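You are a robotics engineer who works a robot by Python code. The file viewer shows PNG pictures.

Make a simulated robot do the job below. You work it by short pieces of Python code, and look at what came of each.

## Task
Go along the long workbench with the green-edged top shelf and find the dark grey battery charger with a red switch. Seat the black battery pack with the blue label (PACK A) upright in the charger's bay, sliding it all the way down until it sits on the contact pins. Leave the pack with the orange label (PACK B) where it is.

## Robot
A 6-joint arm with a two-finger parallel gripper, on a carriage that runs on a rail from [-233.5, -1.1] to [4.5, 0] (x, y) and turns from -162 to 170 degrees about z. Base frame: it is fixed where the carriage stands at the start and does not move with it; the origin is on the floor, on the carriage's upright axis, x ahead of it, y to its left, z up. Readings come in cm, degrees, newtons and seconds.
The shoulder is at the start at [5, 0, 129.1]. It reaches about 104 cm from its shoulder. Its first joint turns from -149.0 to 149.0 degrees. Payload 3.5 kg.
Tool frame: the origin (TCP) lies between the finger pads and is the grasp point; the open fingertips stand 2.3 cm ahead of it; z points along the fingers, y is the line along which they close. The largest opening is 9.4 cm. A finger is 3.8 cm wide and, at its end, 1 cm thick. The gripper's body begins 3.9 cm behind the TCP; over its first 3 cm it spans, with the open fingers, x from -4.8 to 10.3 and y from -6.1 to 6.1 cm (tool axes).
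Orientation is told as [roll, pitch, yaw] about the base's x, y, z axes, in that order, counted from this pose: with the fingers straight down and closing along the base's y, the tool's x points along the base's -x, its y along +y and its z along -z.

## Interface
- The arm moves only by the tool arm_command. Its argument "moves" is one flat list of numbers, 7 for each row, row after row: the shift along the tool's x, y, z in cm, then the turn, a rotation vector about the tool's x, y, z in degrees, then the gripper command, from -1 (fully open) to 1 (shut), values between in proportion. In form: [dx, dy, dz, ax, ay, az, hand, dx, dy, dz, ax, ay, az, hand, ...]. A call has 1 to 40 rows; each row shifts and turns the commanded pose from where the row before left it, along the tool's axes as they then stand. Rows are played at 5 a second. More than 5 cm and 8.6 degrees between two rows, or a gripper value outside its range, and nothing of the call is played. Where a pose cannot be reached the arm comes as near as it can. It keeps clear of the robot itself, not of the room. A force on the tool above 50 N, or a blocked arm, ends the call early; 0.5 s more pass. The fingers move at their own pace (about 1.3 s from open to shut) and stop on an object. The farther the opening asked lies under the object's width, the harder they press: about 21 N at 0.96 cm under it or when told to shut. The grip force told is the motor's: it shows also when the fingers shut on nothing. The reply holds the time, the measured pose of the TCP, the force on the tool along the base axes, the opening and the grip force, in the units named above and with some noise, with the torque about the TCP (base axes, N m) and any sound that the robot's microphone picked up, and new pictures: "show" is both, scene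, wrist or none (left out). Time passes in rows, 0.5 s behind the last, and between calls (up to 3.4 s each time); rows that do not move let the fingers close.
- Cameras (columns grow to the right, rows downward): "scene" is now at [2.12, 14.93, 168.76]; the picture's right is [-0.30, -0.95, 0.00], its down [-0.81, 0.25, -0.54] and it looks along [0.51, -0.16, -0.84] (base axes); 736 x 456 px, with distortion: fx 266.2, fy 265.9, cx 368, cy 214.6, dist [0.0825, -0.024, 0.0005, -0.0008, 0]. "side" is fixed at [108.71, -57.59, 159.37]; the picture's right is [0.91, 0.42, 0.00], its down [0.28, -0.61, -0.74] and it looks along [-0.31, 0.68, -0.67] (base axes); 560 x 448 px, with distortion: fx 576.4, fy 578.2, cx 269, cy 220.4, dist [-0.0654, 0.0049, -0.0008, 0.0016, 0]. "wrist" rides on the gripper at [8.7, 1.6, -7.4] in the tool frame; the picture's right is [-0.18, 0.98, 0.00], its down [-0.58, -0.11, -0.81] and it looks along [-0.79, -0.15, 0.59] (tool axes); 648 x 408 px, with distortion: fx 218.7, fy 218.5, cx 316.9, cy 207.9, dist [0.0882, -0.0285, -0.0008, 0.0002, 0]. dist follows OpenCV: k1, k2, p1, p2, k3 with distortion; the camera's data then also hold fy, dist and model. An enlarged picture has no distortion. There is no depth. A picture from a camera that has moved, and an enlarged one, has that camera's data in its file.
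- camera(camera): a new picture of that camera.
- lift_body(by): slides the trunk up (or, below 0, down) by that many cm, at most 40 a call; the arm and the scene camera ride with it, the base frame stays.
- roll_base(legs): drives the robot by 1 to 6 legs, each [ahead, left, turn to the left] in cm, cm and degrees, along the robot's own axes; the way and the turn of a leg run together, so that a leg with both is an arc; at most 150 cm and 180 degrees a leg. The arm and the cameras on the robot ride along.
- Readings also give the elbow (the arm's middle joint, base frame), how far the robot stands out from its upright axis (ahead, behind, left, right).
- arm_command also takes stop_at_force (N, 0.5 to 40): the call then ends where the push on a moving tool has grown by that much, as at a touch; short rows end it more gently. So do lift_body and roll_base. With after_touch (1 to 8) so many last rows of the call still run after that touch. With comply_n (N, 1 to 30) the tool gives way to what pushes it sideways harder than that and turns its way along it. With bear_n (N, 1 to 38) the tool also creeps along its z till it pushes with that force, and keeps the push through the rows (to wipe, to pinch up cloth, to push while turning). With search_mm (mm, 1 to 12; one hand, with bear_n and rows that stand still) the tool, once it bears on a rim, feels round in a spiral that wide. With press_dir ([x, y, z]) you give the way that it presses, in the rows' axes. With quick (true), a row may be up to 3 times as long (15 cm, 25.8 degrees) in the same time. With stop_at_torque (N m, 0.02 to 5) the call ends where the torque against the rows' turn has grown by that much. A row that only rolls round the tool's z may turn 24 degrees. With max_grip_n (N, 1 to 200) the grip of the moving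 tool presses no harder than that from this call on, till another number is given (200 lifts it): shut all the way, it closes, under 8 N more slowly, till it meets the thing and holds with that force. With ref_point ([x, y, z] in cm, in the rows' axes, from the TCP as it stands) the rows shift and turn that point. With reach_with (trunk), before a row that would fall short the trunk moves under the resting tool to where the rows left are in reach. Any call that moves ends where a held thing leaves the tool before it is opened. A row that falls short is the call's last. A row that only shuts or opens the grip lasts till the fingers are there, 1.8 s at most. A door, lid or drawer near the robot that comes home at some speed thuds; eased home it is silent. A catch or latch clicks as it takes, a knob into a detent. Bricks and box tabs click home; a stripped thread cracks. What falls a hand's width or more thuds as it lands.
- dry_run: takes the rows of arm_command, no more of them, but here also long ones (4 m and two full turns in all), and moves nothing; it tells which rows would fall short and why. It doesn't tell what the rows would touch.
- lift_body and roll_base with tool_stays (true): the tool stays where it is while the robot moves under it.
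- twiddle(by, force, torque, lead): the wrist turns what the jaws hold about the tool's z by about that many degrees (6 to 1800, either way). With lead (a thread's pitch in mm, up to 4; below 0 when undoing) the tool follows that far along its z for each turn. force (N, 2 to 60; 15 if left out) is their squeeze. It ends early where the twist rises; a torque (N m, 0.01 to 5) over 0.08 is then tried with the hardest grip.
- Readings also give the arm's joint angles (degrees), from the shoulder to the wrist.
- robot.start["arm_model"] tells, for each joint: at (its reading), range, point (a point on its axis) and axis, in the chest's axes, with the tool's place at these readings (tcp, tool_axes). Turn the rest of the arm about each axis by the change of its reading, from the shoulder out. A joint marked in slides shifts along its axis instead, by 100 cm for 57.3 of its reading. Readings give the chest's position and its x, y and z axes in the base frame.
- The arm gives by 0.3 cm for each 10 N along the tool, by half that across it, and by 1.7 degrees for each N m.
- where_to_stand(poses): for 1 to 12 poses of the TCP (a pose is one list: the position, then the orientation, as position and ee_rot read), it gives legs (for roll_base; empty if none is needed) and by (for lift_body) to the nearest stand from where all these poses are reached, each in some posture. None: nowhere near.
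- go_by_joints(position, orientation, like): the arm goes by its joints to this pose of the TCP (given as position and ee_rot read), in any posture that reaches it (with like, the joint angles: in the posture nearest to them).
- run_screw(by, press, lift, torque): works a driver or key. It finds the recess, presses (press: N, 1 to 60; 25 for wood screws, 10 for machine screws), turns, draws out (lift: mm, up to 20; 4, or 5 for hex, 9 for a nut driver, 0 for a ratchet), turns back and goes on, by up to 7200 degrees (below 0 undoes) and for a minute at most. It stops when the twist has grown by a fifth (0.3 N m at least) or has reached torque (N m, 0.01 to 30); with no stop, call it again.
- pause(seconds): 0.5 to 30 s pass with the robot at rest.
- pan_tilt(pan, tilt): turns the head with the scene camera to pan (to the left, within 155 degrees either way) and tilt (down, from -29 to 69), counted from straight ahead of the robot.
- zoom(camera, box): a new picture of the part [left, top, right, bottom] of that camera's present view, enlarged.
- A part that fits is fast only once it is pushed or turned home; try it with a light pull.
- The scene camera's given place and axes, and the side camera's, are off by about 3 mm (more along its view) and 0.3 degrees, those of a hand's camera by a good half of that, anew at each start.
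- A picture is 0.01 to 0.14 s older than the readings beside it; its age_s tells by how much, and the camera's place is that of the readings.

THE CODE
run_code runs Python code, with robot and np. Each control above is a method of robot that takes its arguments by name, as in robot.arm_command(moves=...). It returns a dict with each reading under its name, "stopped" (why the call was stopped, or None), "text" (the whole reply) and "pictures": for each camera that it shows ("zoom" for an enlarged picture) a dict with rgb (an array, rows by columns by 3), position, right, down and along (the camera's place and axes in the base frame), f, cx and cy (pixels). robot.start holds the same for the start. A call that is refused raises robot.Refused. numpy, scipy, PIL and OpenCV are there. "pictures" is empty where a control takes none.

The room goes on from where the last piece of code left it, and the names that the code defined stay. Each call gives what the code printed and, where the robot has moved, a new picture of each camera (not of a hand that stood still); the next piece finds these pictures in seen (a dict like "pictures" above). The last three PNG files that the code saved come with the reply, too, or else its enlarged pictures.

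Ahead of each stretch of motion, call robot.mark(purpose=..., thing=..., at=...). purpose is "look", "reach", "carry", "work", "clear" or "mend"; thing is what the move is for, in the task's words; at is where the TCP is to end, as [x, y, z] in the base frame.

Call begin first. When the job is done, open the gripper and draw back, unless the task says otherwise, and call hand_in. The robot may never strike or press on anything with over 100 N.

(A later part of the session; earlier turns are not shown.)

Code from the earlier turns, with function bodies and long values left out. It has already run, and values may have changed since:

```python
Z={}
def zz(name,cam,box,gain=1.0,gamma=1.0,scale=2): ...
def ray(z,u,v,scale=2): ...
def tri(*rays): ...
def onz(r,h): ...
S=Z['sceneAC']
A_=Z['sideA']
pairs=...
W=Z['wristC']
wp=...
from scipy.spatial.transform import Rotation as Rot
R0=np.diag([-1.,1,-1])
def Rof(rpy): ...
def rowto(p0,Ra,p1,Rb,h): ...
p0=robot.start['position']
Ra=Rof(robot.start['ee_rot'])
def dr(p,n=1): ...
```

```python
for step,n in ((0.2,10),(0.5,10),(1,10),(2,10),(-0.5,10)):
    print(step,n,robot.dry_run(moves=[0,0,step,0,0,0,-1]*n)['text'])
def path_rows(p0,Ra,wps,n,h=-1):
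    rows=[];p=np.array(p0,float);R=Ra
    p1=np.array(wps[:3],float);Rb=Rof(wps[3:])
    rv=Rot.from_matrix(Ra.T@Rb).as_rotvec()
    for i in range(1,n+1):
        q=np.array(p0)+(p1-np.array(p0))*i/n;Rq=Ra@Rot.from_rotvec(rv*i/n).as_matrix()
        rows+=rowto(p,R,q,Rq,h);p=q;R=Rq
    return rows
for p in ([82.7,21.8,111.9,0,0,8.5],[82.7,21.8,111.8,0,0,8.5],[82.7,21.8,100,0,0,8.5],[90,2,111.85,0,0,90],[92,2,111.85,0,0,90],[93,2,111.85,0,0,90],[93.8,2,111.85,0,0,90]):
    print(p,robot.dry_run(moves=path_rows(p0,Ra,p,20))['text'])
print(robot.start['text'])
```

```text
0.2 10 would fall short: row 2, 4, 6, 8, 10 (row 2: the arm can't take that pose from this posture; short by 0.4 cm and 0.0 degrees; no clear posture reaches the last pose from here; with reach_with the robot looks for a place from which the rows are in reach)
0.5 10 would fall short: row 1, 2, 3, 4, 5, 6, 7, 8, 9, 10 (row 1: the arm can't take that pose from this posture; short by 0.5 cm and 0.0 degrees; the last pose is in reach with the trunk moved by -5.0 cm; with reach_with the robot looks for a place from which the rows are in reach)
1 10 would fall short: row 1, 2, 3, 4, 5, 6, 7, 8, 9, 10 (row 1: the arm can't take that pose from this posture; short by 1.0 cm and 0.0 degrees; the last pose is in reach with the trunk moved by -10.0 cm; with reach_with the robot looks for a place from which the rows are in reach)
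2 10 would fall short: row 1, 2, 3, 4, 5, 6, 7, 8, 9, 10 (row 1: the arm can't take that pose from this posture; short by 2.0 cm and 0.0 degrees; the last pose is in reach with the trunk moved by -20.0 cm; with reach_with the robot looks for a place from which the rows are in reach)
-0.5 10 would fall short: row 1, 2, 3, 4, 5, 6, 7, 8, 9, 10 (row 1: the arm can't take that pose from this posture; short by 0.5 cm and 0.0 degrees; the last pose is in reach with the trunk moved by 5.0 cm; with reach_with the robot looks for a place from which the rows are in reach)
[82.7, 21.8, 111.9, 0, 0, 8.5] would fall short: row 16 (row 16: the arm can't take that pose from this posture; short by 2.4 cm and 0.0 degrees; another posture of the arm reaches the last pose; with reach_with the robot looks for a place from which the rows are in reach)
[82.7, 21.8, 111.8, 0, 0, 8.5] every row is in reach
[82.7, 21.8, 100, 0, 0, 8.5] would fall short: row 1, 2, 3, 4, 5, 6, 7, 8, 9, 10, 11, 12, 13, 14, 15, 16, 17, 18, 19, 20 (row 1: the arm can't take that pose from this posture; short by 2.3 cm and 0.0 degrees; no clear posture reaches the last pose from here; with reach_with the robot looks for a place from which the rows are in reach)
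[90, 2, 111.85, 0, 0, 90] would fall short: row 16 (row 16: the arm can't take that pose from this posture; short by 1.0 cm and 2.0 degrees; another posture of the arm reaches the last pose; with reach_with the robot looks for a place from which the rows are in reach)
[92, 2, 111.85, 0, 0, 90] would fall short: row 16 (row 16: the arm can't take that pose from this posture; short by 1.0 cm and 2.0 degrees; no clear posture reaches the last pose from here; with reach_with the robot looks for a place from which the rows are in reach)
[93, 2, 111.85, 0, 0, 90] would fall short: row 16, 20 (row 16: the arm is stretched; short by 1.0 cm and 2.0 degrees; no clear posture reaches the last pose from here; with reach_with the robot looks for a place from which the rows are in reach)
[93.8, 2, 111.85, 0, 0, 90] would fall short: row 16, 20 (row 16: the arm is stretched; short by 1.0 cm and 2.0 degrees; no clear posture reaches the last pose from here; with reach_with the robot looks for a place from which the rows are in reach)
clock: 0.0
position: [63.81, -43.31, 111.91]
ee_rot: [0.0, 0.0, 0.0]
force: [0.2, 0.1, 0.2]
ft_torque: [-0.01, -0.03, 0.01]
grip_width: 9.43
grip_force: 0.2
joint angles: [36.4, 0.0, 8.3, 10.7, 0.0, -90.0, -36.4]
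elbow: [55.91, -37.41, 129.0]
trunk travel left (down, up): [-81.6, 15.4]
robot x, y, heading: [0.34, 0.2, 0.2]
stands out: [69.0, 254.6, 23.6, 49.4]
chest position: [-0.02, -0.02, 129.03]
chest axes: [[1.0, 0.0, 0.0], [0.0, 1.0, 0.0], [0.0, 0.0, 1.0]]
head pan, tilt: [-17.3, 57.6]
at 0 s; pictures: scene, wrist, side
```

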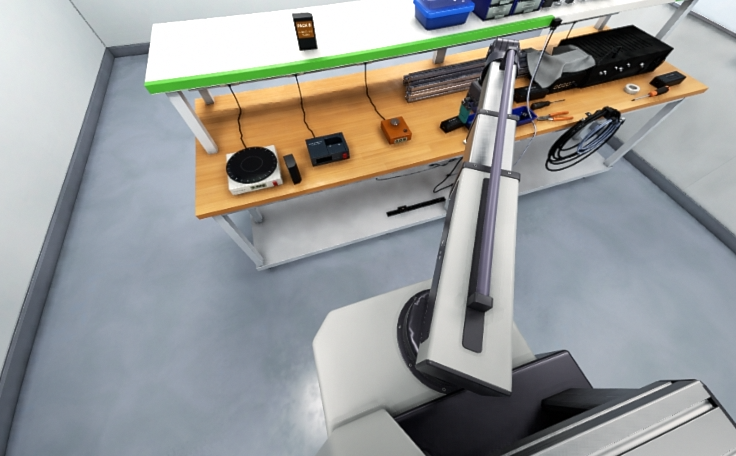

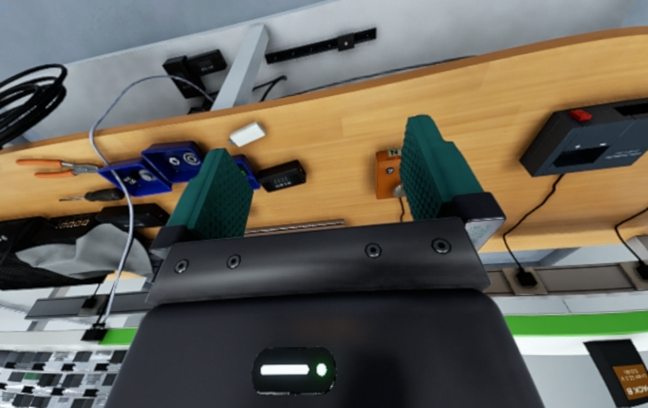

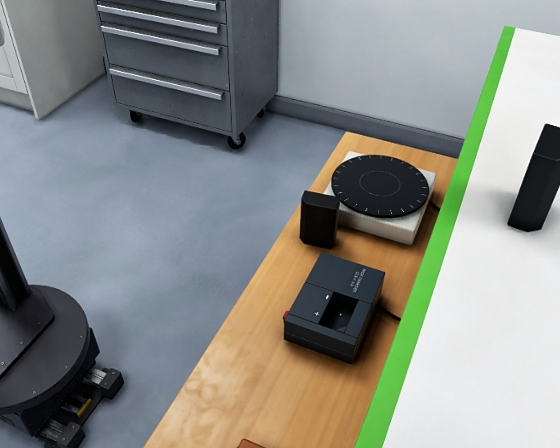

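```python
robot.mark(purpose="reach",thing="battery pack with the blue label (PACK A)",at=[82.8,21.7,88.0])
r=robot.roll_base(legs=[[4.0,0,0]])
print(r['text'])
```

```text
clock: 1.3
position: [67.74, -43.37, 112.01]
ee_rot: [0.0, 0.0, 0.0]
force: [-0.9, -0.1, 0.4]
ft_torque: [-0.01, -0.01, 0.0]
grip_width: 9.43
grip_force: 0.0
joint angles: [36.4, 0.0, 8.3, 10.7, 0.0, -90.0, -36.4]
elbow: [59.76, -37.25, 129.06]
trunk travel left (down, up): [-81.6, 15.4]
robot x, y, heading: [4.46, 0.31, -0.0]
stands out: [69.0, 258.5, 23.6, 49.4]
chest position: [3.82, -0.04, 129.09]
chest axes: [[1.0, 0.0, 0.0003], [0.0, 1.0, 0.0], [-0.0003, 0.0, 1.0]]
head pan, tilt: [-17.3, 57.6]
at 1 s; pictures: scene, wrist, side
```

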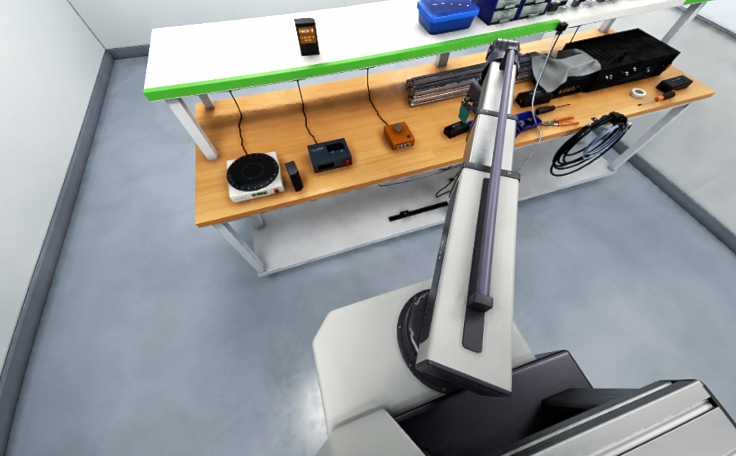

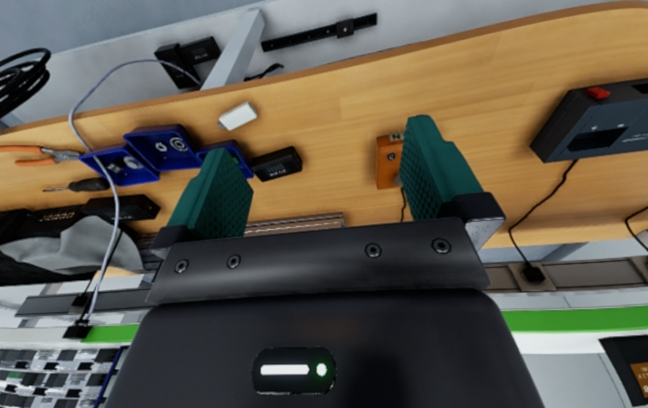

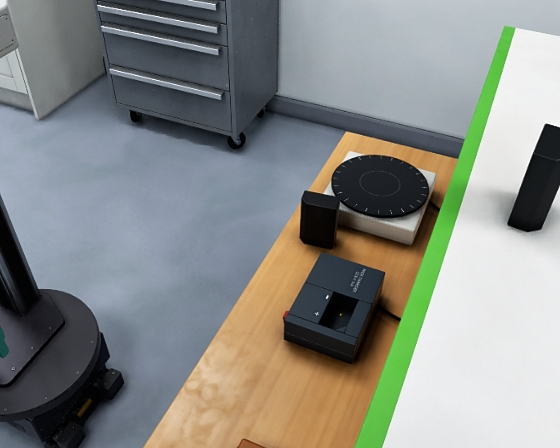

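```python
def hand(w): return float(np.clip(1-2*w/9.43,-1,1))
def planar(a,b,n,h0,h1=None,ease=True):
    # a,b = (x,y,yaw); level move, rows in tool axes
    h1=h0 if h1 is None else h1
    a=np.array(a,float);b=np.array(b,float);rows=[];prev=a
    for i in range(1,n+1):
        t=i/n; s=t*t*(3-2*t) if ease else t
        q=a+(b-a)*s
        R=Rof([0,0,prev[2]])
        d=R.T@np.array([q[0]-prev[0],q[1]-prev[1],0])
        rows+=[float(d[0]),float(d[1]),0.0,0.0,0.0,float(-(q[2]-prev[2])),float(h0+(h1-h0)*s)]
        prev=q
    return rows
cur=(67.68,-43.35,0.0)
rows=planar(cur,(82.8,21.7,8.3),22,-1,hand(6.5))
print(np.abs(np.array(rows).reshape(-1,7)).max(0))
print(robot.dry_run(moves=rows)['text'])
for x in (94.1,95,96):
    print(x,robot.dry_run(moves=rows+planar((82.8,21.7,8.3),(x,2,90.5),16,0))['text'])
```

```text
[1.37 4.35 0.   0.   0.   0.56 1.  ]
would fall short: row 11 (row 11: the arm can't take that pose from this posture; short by 2.3 cm and 0.0 degrees; another posture of the arm reaches the last pose; with reach_with the robot looks for a place from which the rows are in reach)
94.1 would fall short: row 11, 27 (row 11: the arm can't take that pose from this posture; short by 2.3 cm and 0.0 degrees; another posture of the arm reaches the last pose; with reach_with the robot looks for a place from which the rows are in reach)
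95 would fall short: row 11, 27 (row 11: the arm can't take that pose from this posture; short by 2.3 cm and 0.0 degrees; another posture of the arm reaches the last pose; with reach_with the robot looks for a place from which the rows are in reach)
96 would fall short: row 11, 27 (row 11: the arm can't take that pose from this posture; short by 2.3 cm and 0.0 degrees; no clear posture reaches the last pose from here; with reach_with the robot looks for a place from which the rows are in reach)
at 1 s; pictures: scene, wrist, side
```

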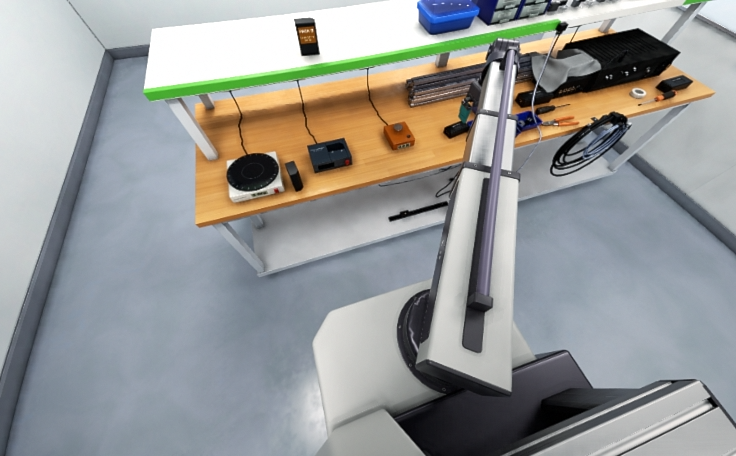

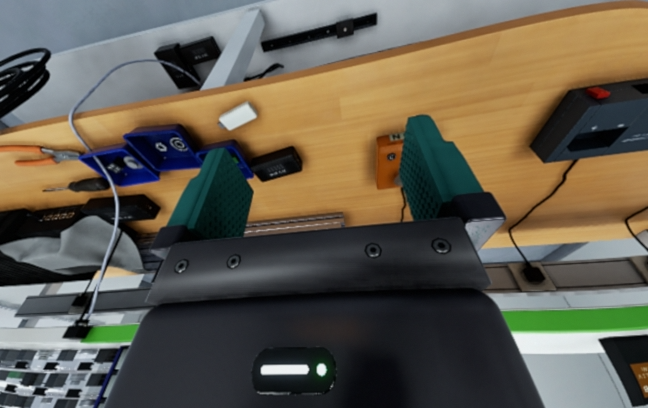

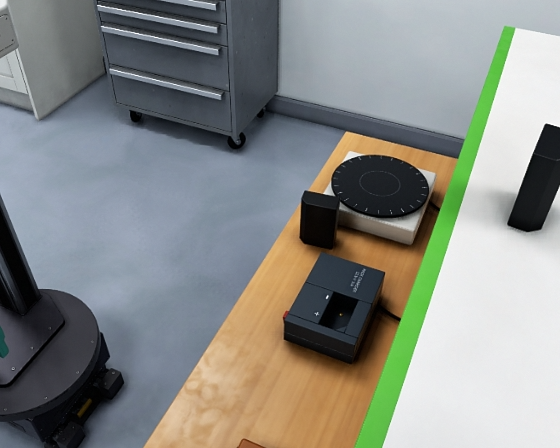

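```python
def with_dz(rows,dz):
    a=np.array(rows).reshape(-1,7).copy();L=np.hypot(a[:,0],a[:,1]);a[:,2]+=dz*L/L.sum();return [float(x) for x in a.ravel()]
for dz in np.arange(-0.2,0.41,0.04):
    print(round(dz,2),robot.dry_run(moves=with_dz(rows,dz))['text'][:110])
print({a:b for a,b in seen['wrist'].items() if a!='rgb'})
np.set_printoptions(precision=4)
print(seen['wrist']['right'],seen['wrist']['down'],seen['wrist']['along'],r['ee_rot'])
np.set_printoptions(precision=2)
```

```text
-0.2 would fall short: row 8 (row 8: the arm can't take that pose from this posture; short by 3.1 cm and 0.0 degree
-0.16 would fall short: row 8 (row 8: the arm can't take that pose from this posture; short by 2.1 cm and 0.0 degree
-0.12 would fall short: row 8 (row 8: the arm can't take that pose from this posture; short by 1.1 cm and 0.0 degree
-0.08 would fall short: row 10 (row 10: the arm can't take that pose from this posture; short by 2.2 cm and 0.0 degr
-0.04 would fall short: row 11 (row 11: the arm can't take that pose from this posture; short by 2.3 cm and 0.0 degr
0.0 would fall short: row 11 (row 11: the arm can't take that pose from this posture; short by 2.3 cm and 0.0 degr
0.04 would fall short: row 11 (row 11: the arm can't take that pose from this posture; short by 2.3 cm and 0.0 degr
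0.08 every row is in reach
0.12 every row is in reach
0.16 every row is in reach
0.2 every row is in reach
0.24 every row is in reach
0.28 every row is in reach
0.32 every row is in reach
0.36 every row is in reach
0.4 would fall short: row 22 (row 22: the arm can't take that pose from this posture; short by 0.5 cm and 0.0 degr
{'position': array([ 59.09, -41.62, 119.38]), 'right': array([0.18, 0.98, 0.  ]), 'down': array([ 0.58, -0.11,  0.81]), 'along': array([ 0.79, -0.15, -0.59]), 'f': 218.7, 'cx': 316.9, 'cy': 207.9, 'fy': 218.5, 'dist': array([ 0.09, -0.03, -0.  ,  0.  ,  0.  ]), 'model': 'radial', 'age_s': 0.029}
[0.1828 0.9831 0.0001] [ 0.5812 -0.1082  0.8065] [ 0.7929 -0.1474 -0.5912] [0.0, 0.0, 0.0]
at 1 s; pictures: scene, wrist, side
```

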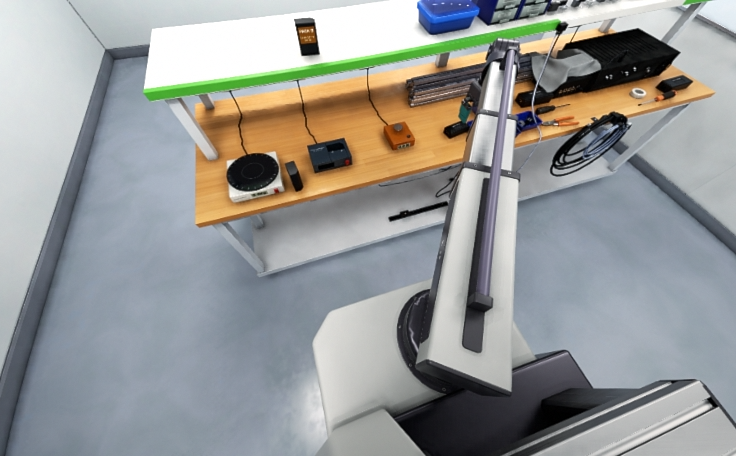

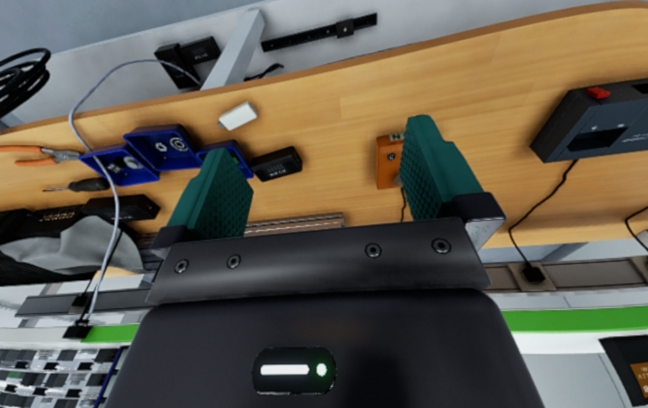

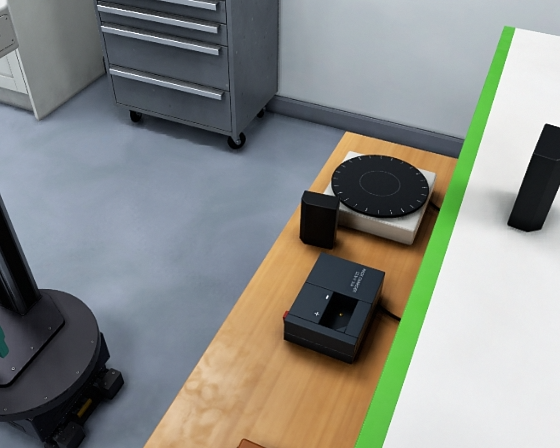

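```python
r=robot.arm_command(moves=with_dz(rows,0.2))
print(r['text'])
cur=(82.8,21.7,8.3)
```

```text
clock: 5.0
position: [79.96, 8.94, 111.96]
ee_rot: [-0.2, -0.1, 6.2]
force: [0.1, 0.0, -0.2]
ft_torque: [0.05, 0.01, 0.0]
grip_width: 6.99
grip_force: 0.0
joint angles: [-7.2, 0.0, 8.0, 10.1, -0.3, -89.9, 0.9]
elbow: [70.08, 7.79, 128.73]
out of reach, approached as far as the arm can: row 16 (row 16: the arm can't take that pose from this posture; short by 1.0 cm and 0.0 degrees)
joints allow a turn about the tool's z of: [170.0, -170.0]
trunk travel left (down, up): [-81.6, 15.4]
robot x, y, heading: [4.49, 0.31, -0.0]
stands out: [81.0, 258.6, 23.6, 21.9]
chest position: [4.04, -0.06, 129.16]
chest axes: [[1.0, -0.0001, 0.0], [0.0001, 1.0, 0.0003], [0.0, -0.0003, 1.0]]
head pan, tilt: [-17.3, 57.6]
at 5 s; pictures: scene, wrist, side
```

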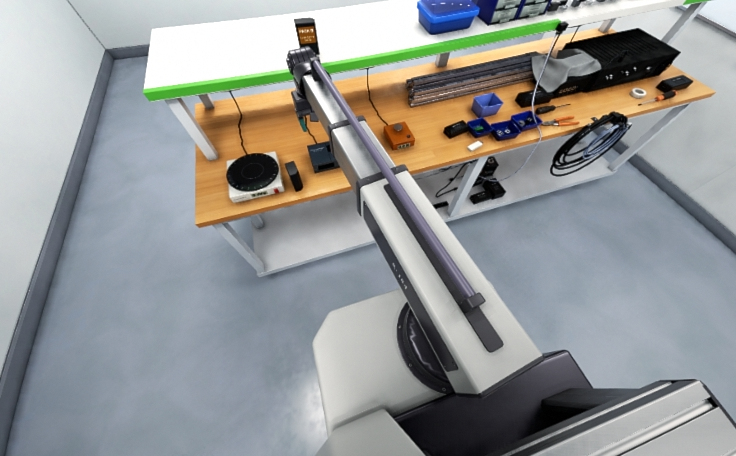

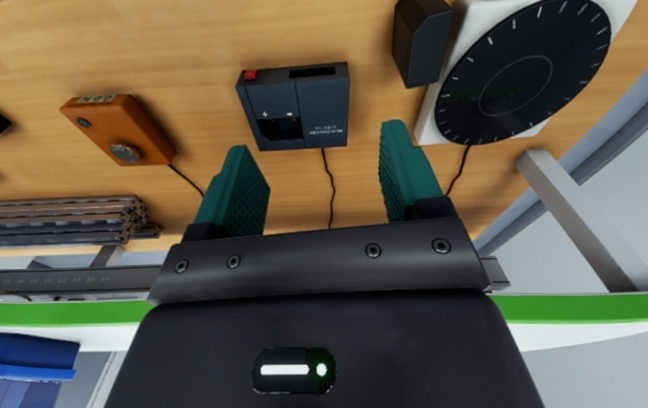

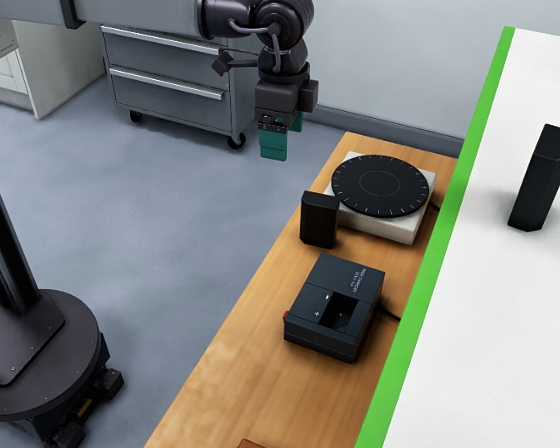

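```python
zz('w2A','wrist',[370,0,490,100],gamma=0.55)
zz('w2C','wrist',[225,55,360,160],gamma=0.55)
zz('side2','side',[200,0,380,180],gamma=0.7)
```

```text
w2A 951.5 -143.2 856.3 (411, 648, 3)
w2C 893.3 421.0 602.8 (411, 648, 3)
side2 1413.3 228.2 544.2 (445, 560, 3)
at 5 s; pictures: w2A.png, w2C.png, side2.png
```

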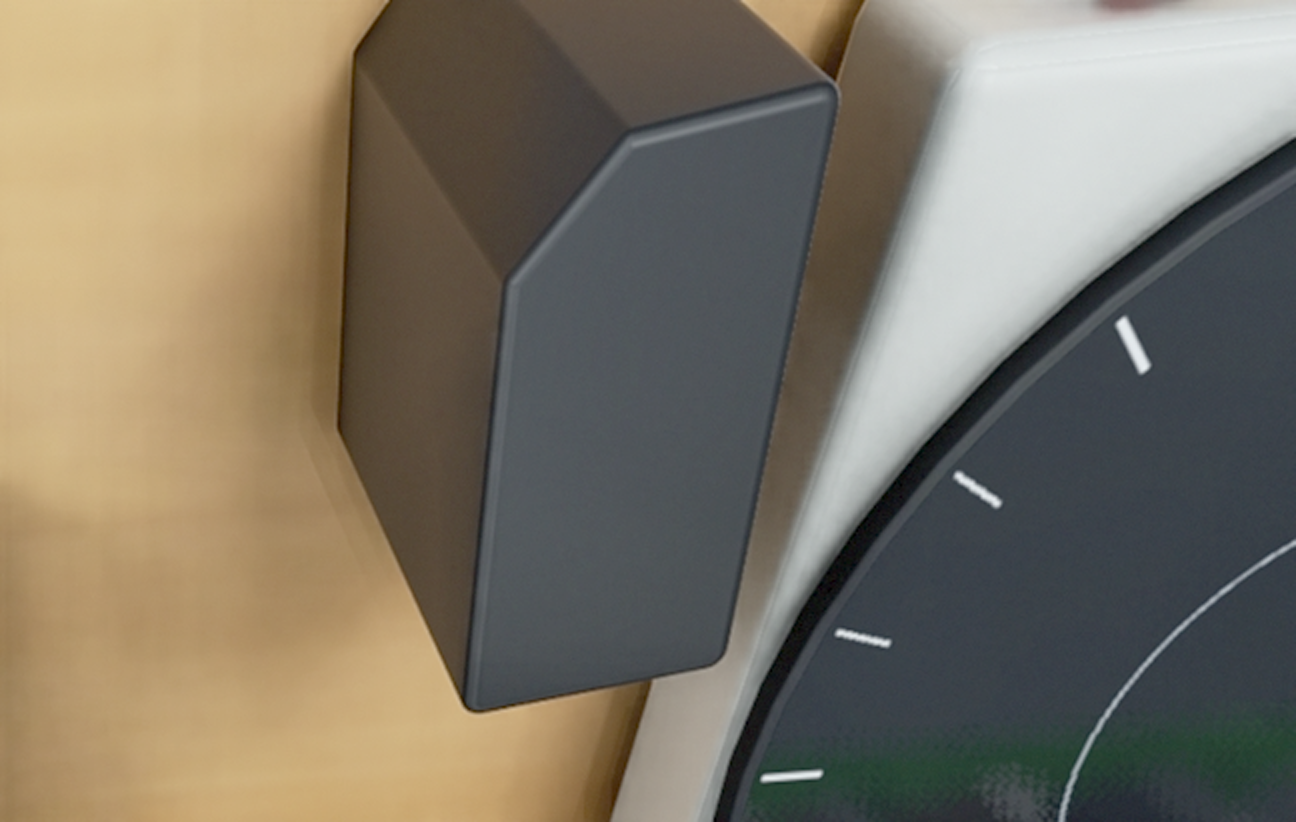

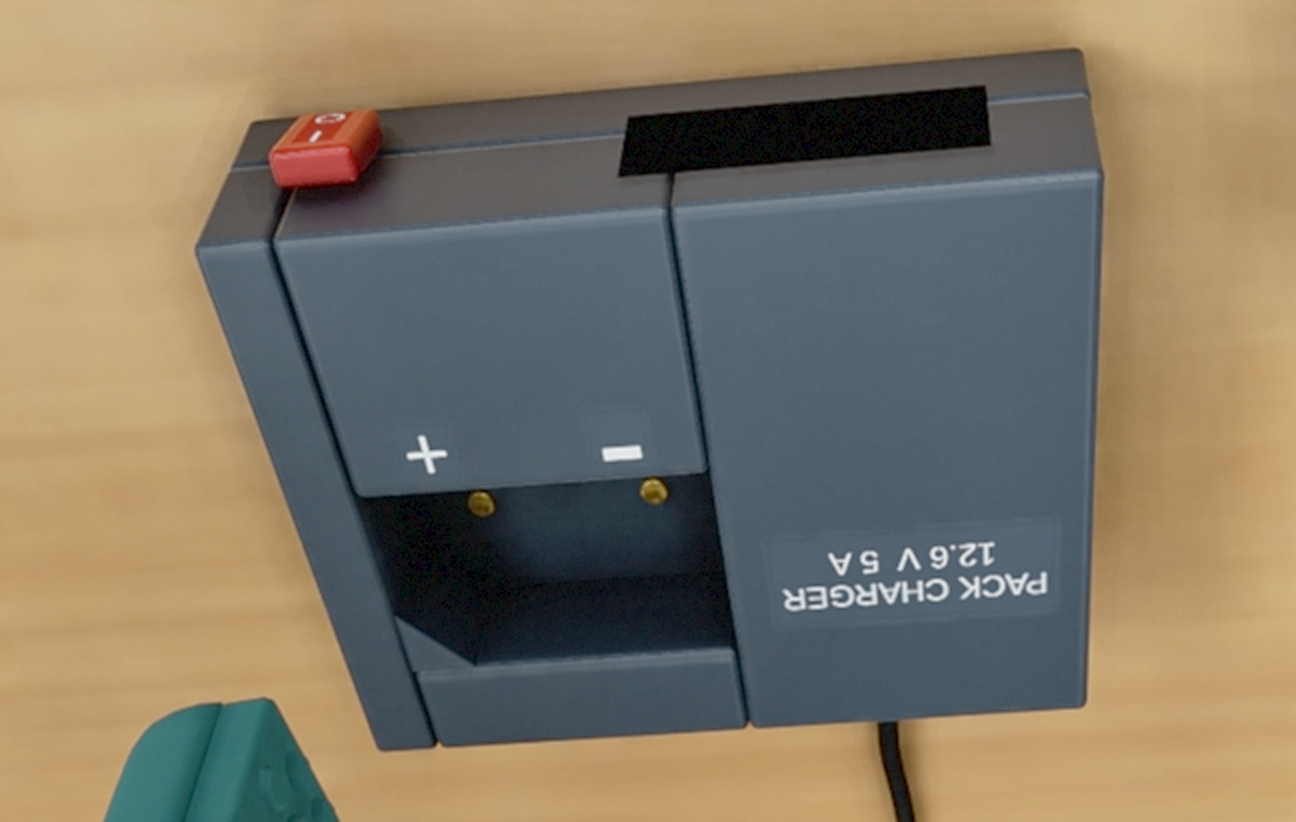

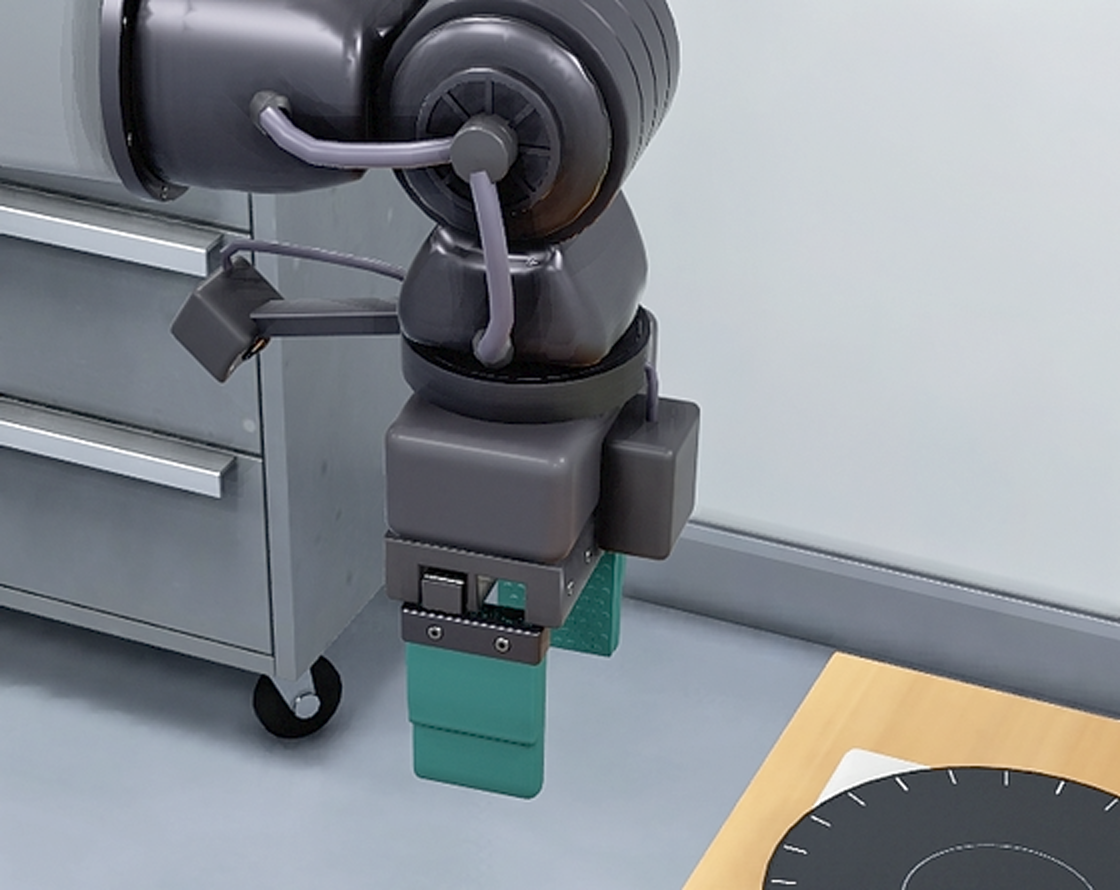

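```python
from scipy.optimize import least_squares
obs=[]  # (point, picture, u, v)
for k,(a,zc,b) in pairs.items():
    obs.append((k,'sceneAC',*a)); obs.append((k,'sideA' if zc is A_ else 'sideC',*b))
for k,w in wp.items(): obs.append((k,'wristC',*w))
for k,w in {'A top near-left':(835,83),'A top far-left':(724,662),'A top far-right':(469,712),'A top cham side':(507,283),'A top cham near':(628,134),'A bot cham side':(355,51)}.items(): obs.append((k,'w2A',*w))
for k,w in {'plus':(426,455),'minus':(622,453),'C top near-right':(197,248),'C top far-right':(379,750),'C top far-left':(1086,706),'C top near-left':(1102,174),'C bot near-right':(251,121),'bay far-left':(736,648),'bay near-left':(708,470),'bay near-right':(358,497),'bay far-right':(416,671),'key1':(475,663),'key2':(396,615),'pin-':(653,490)}.items(): obs.append((k,'w2C',*w))
obs.append(('pin-','sideC',603,490))
camof={'sceneAC':'scene','sideA':'side','sideC':'side','wristC':'wrist','w2A':'wrist','w2C':'wrist'}
shot={'sceneAC':'s0','sideA':None,'sideC':None,'wristC':'w0','w2A':'w2','w2C':'w2'}
def camfix(z,c,s=None):
    Rc=np.stack([z['right'],z['down'],z['along']],1)
    p=np.array(z['position'],float)+Rc@c[:3]; Rc=Rc@Rot.from_rotvec(c[3:],degrees=True).as_matrix()
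    if s is not None:
        p=p+s[:3]; Rc=Rot.from_rotvec(s[3:],degrees=True).as_matrix()@Rc
    return p,Rc
def proj(z,p,Rc,X,scale=2):
    q=(np.atleast_2d(X)-p)@Rc
    return np.stack([(z['cx']+z['f']*q[:,0]/q[:,2]+0.5)*scale-0.5,(z['cy']+z['f']*q[:,1]/q[:,2]+0.5)*scale-0.5],1)
def bundle(obs):
    names=sorted({o[0] for o in obs});cams=['scene','side','wrist'];shots=sorted({s for s in shot.values() if s})
    X0=[tri(*[ray(Z[o[1]],o[2],o[3]) for o in obs if o[0]==n])[0] for n in names]
    def unpack(x):
        C={c:x[6*i:6*i+6] for i,c in enumerate(cams)};o=18
        Sx={s:x[o+6*i:o+6*i+6] for i,s in enumerate(shots)};o+=6*len(shots)
        return C,Sx,dict(zip(names,x[o:].reshape(-1,3)))
    def res(x):
        C,Sx,X=unpack(x);out=[]
        for n,pic,u,v in obs:
            p,Rc=camfix(Z[pic],C[camof[pic]],Sx.get(shot[pic]))
            sig=0.04*2*Z[pic]['f']/np.linalg.norm(X[n]-p)
            out+=list((proj(Z[pic],p,Rc,X[n])[0]-[u,v])/sig)
        for c in cams:
            k=0.55 if c=='wrist' else 1
            out+=list(C[c]/(k*np.array([.25,.25,.4,.25,.25,.25])))
        for s in shots: out+=list(Sx[s]/np.array([.07,.07,.07,.06,.06,.06]))
        for pre in ('A top','C top'):
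            zs=np.array([X[n][2] for n in names if n.startswith(pre)]);out+=list((zs-zs.mean())/0.03)
        return np.array(out)
    s=least_squares(res,np.r_[np.zeros(18+6*len(shots)),np.ravel(X0)],loss='soft_l1')
    print('rms',np.sqrt(np.mean(s.fun**2)))
    return unpack(s.x)
CC,SS,X=bundle(obs)
print(CC,SS)
for k,v in X.items(): print(k,v)
print('A centre',(X['A top near-left']+X['A top far-right'])/2)
print('bay centre',np.mean([X[k] for k in X if k.startswith('bay')],0))
def ang(a,b): d=X[b]-X[a]; return np.degrees(np.arctan2(d[1],d[0])),np.hypot(d[0],d[1])
for a,b in (('A top near-left','A top far-left'),('A top cham side','A top far-right'),('A top far-right','A top far-left'),('C top near-left','C top far-left'),('C top near-right','C top far-right'),('C top near-right','C top near-left'),('C top far-right','C top far-left')): print(a,b,ang(a,b))
```

```text
rms 0.5392500601580698
{'scene': array([ 0.3 ,  0.04, -0.36, -0.12,  0.28,  0.04]), 'side': array([-0.03,  0.29,  0.17, -0.1 ,  0.09, -0.24]), 'wrist': array([ 0.1 ,  0.05,  0.  , -0.01, -0.14, -0.06])} {'s0': array([-0.01, -0.01,  0.01, -0.01,  0.01, -0.01]), 'w0': array([ 0.01,  0.02,  0.03, -0.01, -0.01, -0.03]), 'w2': array([-0.  ,  0.  , -0.02, -0.01,  0.01,  0.02])}
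A bot cham near [79.54 20.27 79.59]
A bot cham side [81.03 19.17 79.55]
A top cham near [79.55 20.2  89.91]
A top cham side [80.99 19.14 89.91]
A top far-left [86.03 23.54 89.92]
A top far-right [86.54 19.94 89.91]
A top near-left [79.25 22.55 89.92]
C bot near-right [86.75 -3.79 79.97]
C top far-left [98.49 13.23 85.21]
C top far-right [98.61 -3.69 85.2 ]
C top near-left [86.69 13.08 85.2 ]
C top near-right [86.78 -3.79 85.18]
bay far-left [96.33  5.2  85.18]
bay far-right [96.39 -2.21 85.26]
bay near-left [91.95  5.16 85.25]
bay near-right [92.   -2.23 85.22]
key1 [96.27 -0.78 85.21]
key2 [94.87 -2.22 85.21]
minus [91.36  3.51 85.33]
pin- [94.11  3.49 82.26]
plus [91.1  -0.52 85.32]
A centre [82.89 21.25 89.91]
bay centre [94.17  1.48 85.23]
A top near-left A top far-left (np.float64(8.321165584360191), np.float64(6.857909818281399))
A top cham side A top far-right (np.float64(8.228030755758379), np.float64(5.6030402594600535))
A top far-right A top far-left (np.float64(97.95702359397576), np.float64(3.6365717514160463))
C top near-left C top far-left (np.float64(0.7212641279867393), np.float64(11.798545887562389))
C top near-right C top far-right (np.float64(0.4502147546415291), np.float64(11.837140037780372))
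C top near-right C top near-left (np.float64(90.30062500672229), np.float64(16.866813406802123))
C top far-right C top far-left (np.float64(90.43223561831107), np.float64(16.922571974122746))
at 5 s; pictures: none, as the robot has not moved
```

```python
def ok(rows): return robot.dry_run(moves=[float(x) for x in rows])['text'].startswith('every')
def rng(fn,lo=-0.5,hi=0.5,st=0.025):
    g=[round(float(d),3) for d in np.arange(lo,hi+1e-9,st) if ok(fn(d))]
    return (g[0],g[-1],len(g)) if g else None
h=hand(6.5)
print('offset +y',rng(lambda d:[0,0,d/2,0,0,0,h,0,0,d/2,0,0,0,h, 0,4,0,0,0,0,h]))
print('offset -y',rng(lambda d:[0,0,d/2,0,0,0,h,0,0,d/2,0,0,0,h, 0,-4,0,0,0,0,h]))
for name,v in (('+y',[0,3]),('-y',[0,-3]),('+x tool',[2.5,0]),('-x tool',[-1.2,0])):
    print(name,rng(lambda d:[v[0],v[1],d/10,0,0,0,h]*10))
```

```text
offset +y (-0.475, 0.375, 24)
offset -y (-0.475, 0.375, 24)
+y (-0.15, 0.225, 16)
-y (-0.15, 0.225, 16)
+x tool (-0.15, 0.325, 20)
-x tool (-0.15, 0.325, 20)
at 5 s; pictures: scene, wrist, side
```

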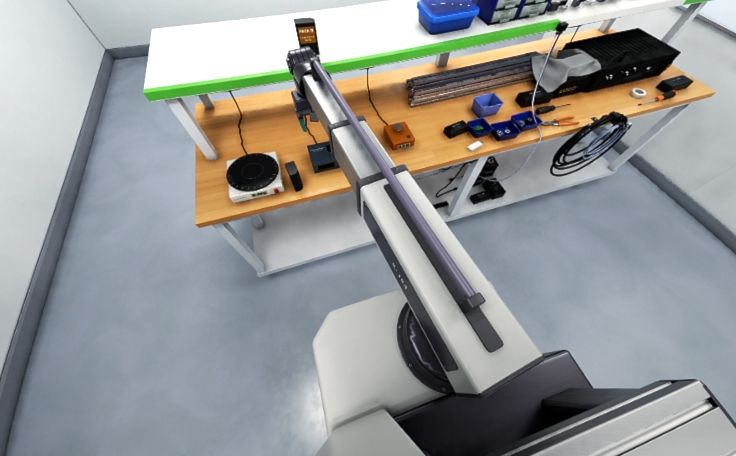

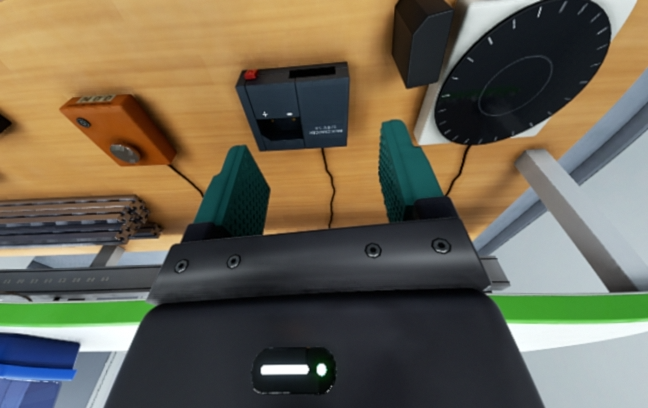

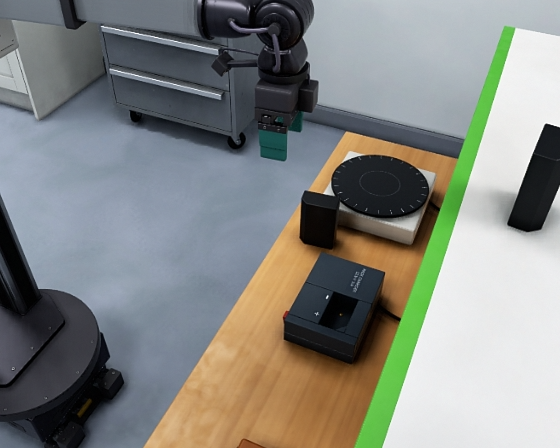

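```python
rows=with_dz(planar((79.96,8.94,6.5),(82.89,21.25,8.45),8,hand(6.9),hand(6.5)),0.02)
print(robot.dry_run(moves=rows)['text'])
if ok(rows):
    robot.mark(purpose="reach",thing="battery pack with the blue label (PACK A)",at=[82.9,21.25,87.7])
    r=robot.arm_command(moves=rows);print(r['text'])
    zz('w3A','wrist',[235,0,400,120],gamma=0.55)
```

```text
every row is in reach
clock: 7.6
position: [82.72, 20.98, 111.96]
ee_rot: [0.0, -0.2, 8.8]
force: [-0.3, 0.6, -0.3]
ft_torque: [-0.01, 0.01, 0.03]
grip_width: 6.5
grip_force: 0.1
joint angles: [-15.9, 0.0, 9.5, 11.5, 0.0, -89.8, 7.2]
elbow: [73.19, 18.02, 129.15]
joints allow a turn about the tool's z of: [160.0, -180.0]
trunk travel left (down, up): [-81.6, 15.4]
robot x, y, heading: [4.49, 0.31, -0.0]
stands out: [83.7, 258.6, 26.2, 21.8]
chest position: [4.04, -0.03, 129.16]
chest axes: [[1.0, 0.0, 0.0], [0.0, 1.0, 0.0], [0.0, 0.0, 1.0]]
head pan, tilt: [-17.3, 57.6]
w3A 806.2 322.0 727.2 (411, 648, 3)
at 8 s; pictures: scene, wrist, side, w3A.png
```

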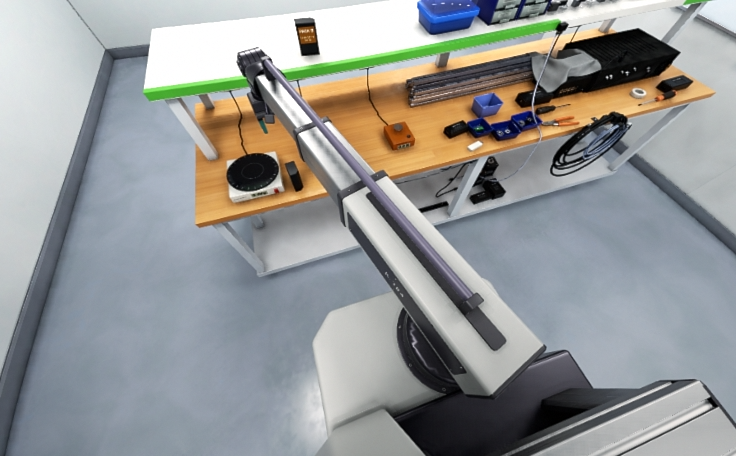

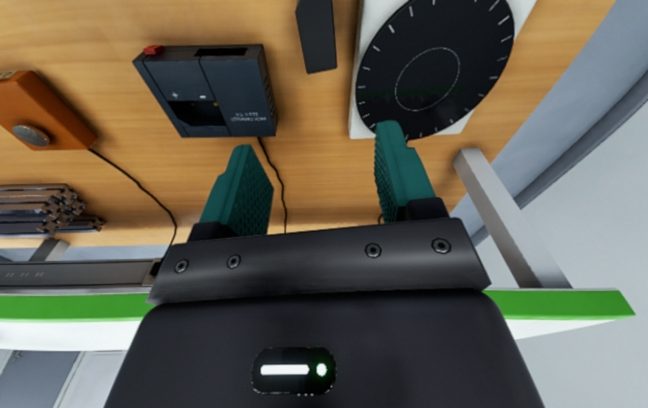

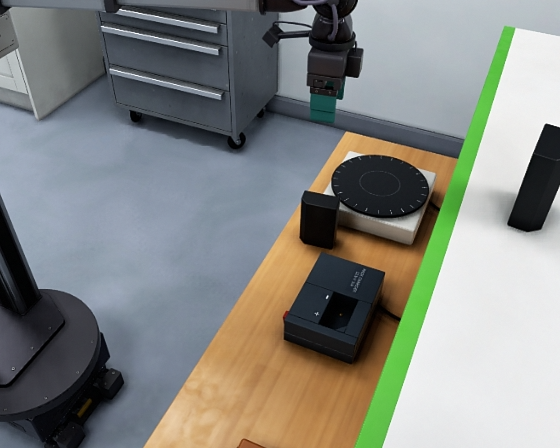

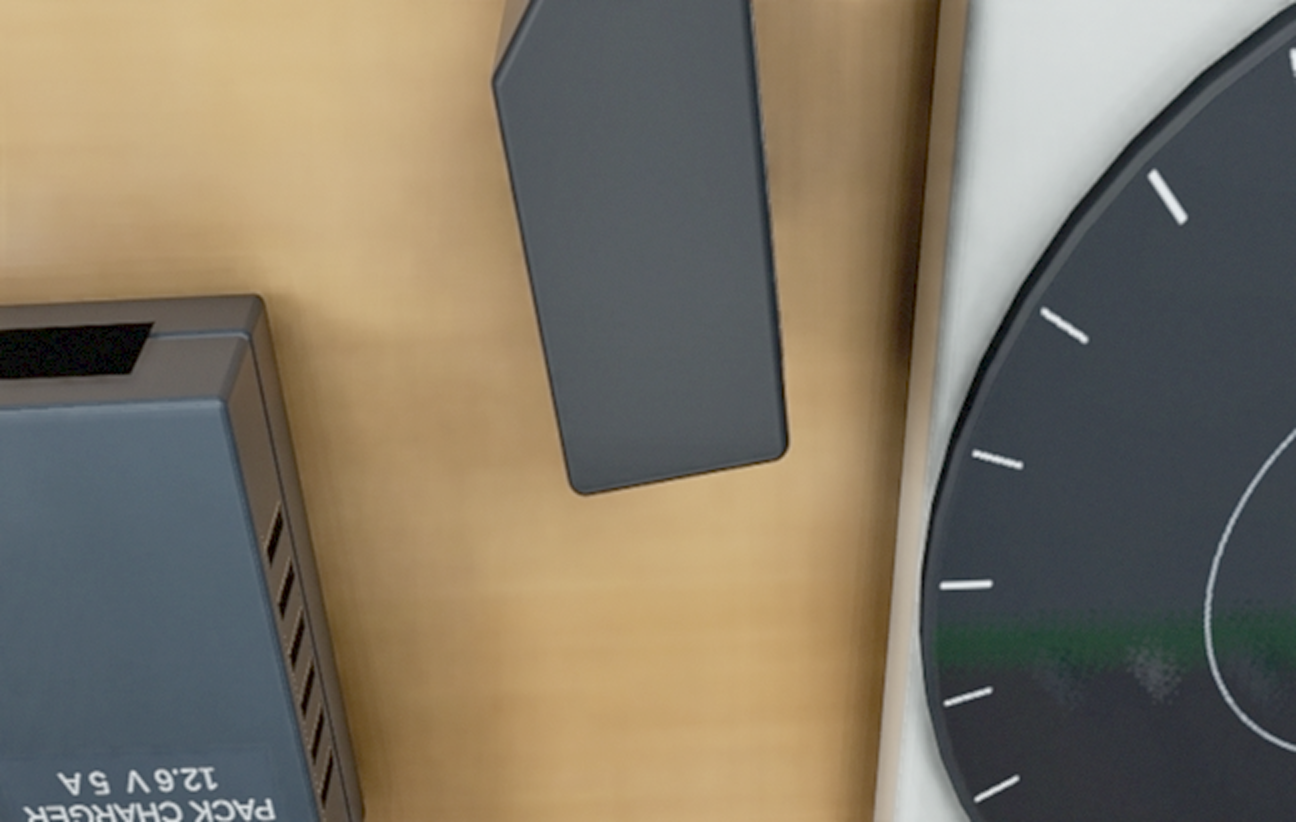

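```python
def cray(pic,u,v):
    z=Z[pic];cam='wrist' if pic[0]=='w' else ('side' if pic.startswith('side') else 'scene')
    p,Rc=camfix(z,CC[cam]);u=(u+.5)/2-.5;v=(v+.5)/2-.5
    d=Rc@np.array([(u-z['cx'])/z['f'],(v-z['cy'])/z['f'],1]);return p,d/np.linalg.norm(d)
q=[onz(cray('w3A',*uv),89.91) for uv in ((573,493),(788,455),(494,84))]
print(q,[X[k] for k in ('A top far-right','A top far-left','A top cham side')])
err=np.linalg.norm(q[0]-X['A top far-right'])
if err<0.4:
    r=robot.lift_body(by=-24.2);print(r['text'])
    zz('w4','wrist',[180,20,460,250],gamma=0.6)
    zz('side4','side',[265,130,385,260],gamma=0.6)
```

```text
[array([86.48, 19.76, 89.91]), array([86.  , 23.4 , 89.91]), array([80.99, 19.02, 89.91])] [array([86.54, 19.94, 89.91]), array([86.03, 23.54, 89.92]), array([80.99, 19.14, 89.91])]
clock: 10.8
position: [82.76, 20.99, 87.71]
ee_rot: [0.0, -0.2, 8.8]
force: [0.5, -0.8, 0.2]
ft_torque: [0.03, 0.0, -0.04]
grip_width: 6.5
grip_force: 0.1
joint angles: [-15.9, 0.0, 9.5, 11.5, 0.0, -89.8, 7.2]
elbow: [73.04, 18.42, 104.6]
trunk travel left (down, up): [-57.4, 39.6]
robot x, y, heading: [4.49, 0.31, -0.0]
stands out: [83.7, 258.6, 26.2, 21.9]
chest position: [3.95, -0.06, 104.88]
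chest axes: [[1.0, 0.0, 0.0], [0.0, 1.0, 0.0], [0.0, 0.0, 1.0]]
head pan, tilt: [-17.3, 57.6]
w4 405.6 318.8 332.6 (411, 648, 3)
side4 1975.0 87.5 309.6 (445, 560, 3)
at 11 s; pictures: scene, wrist, side, w4.png, side4.png
```

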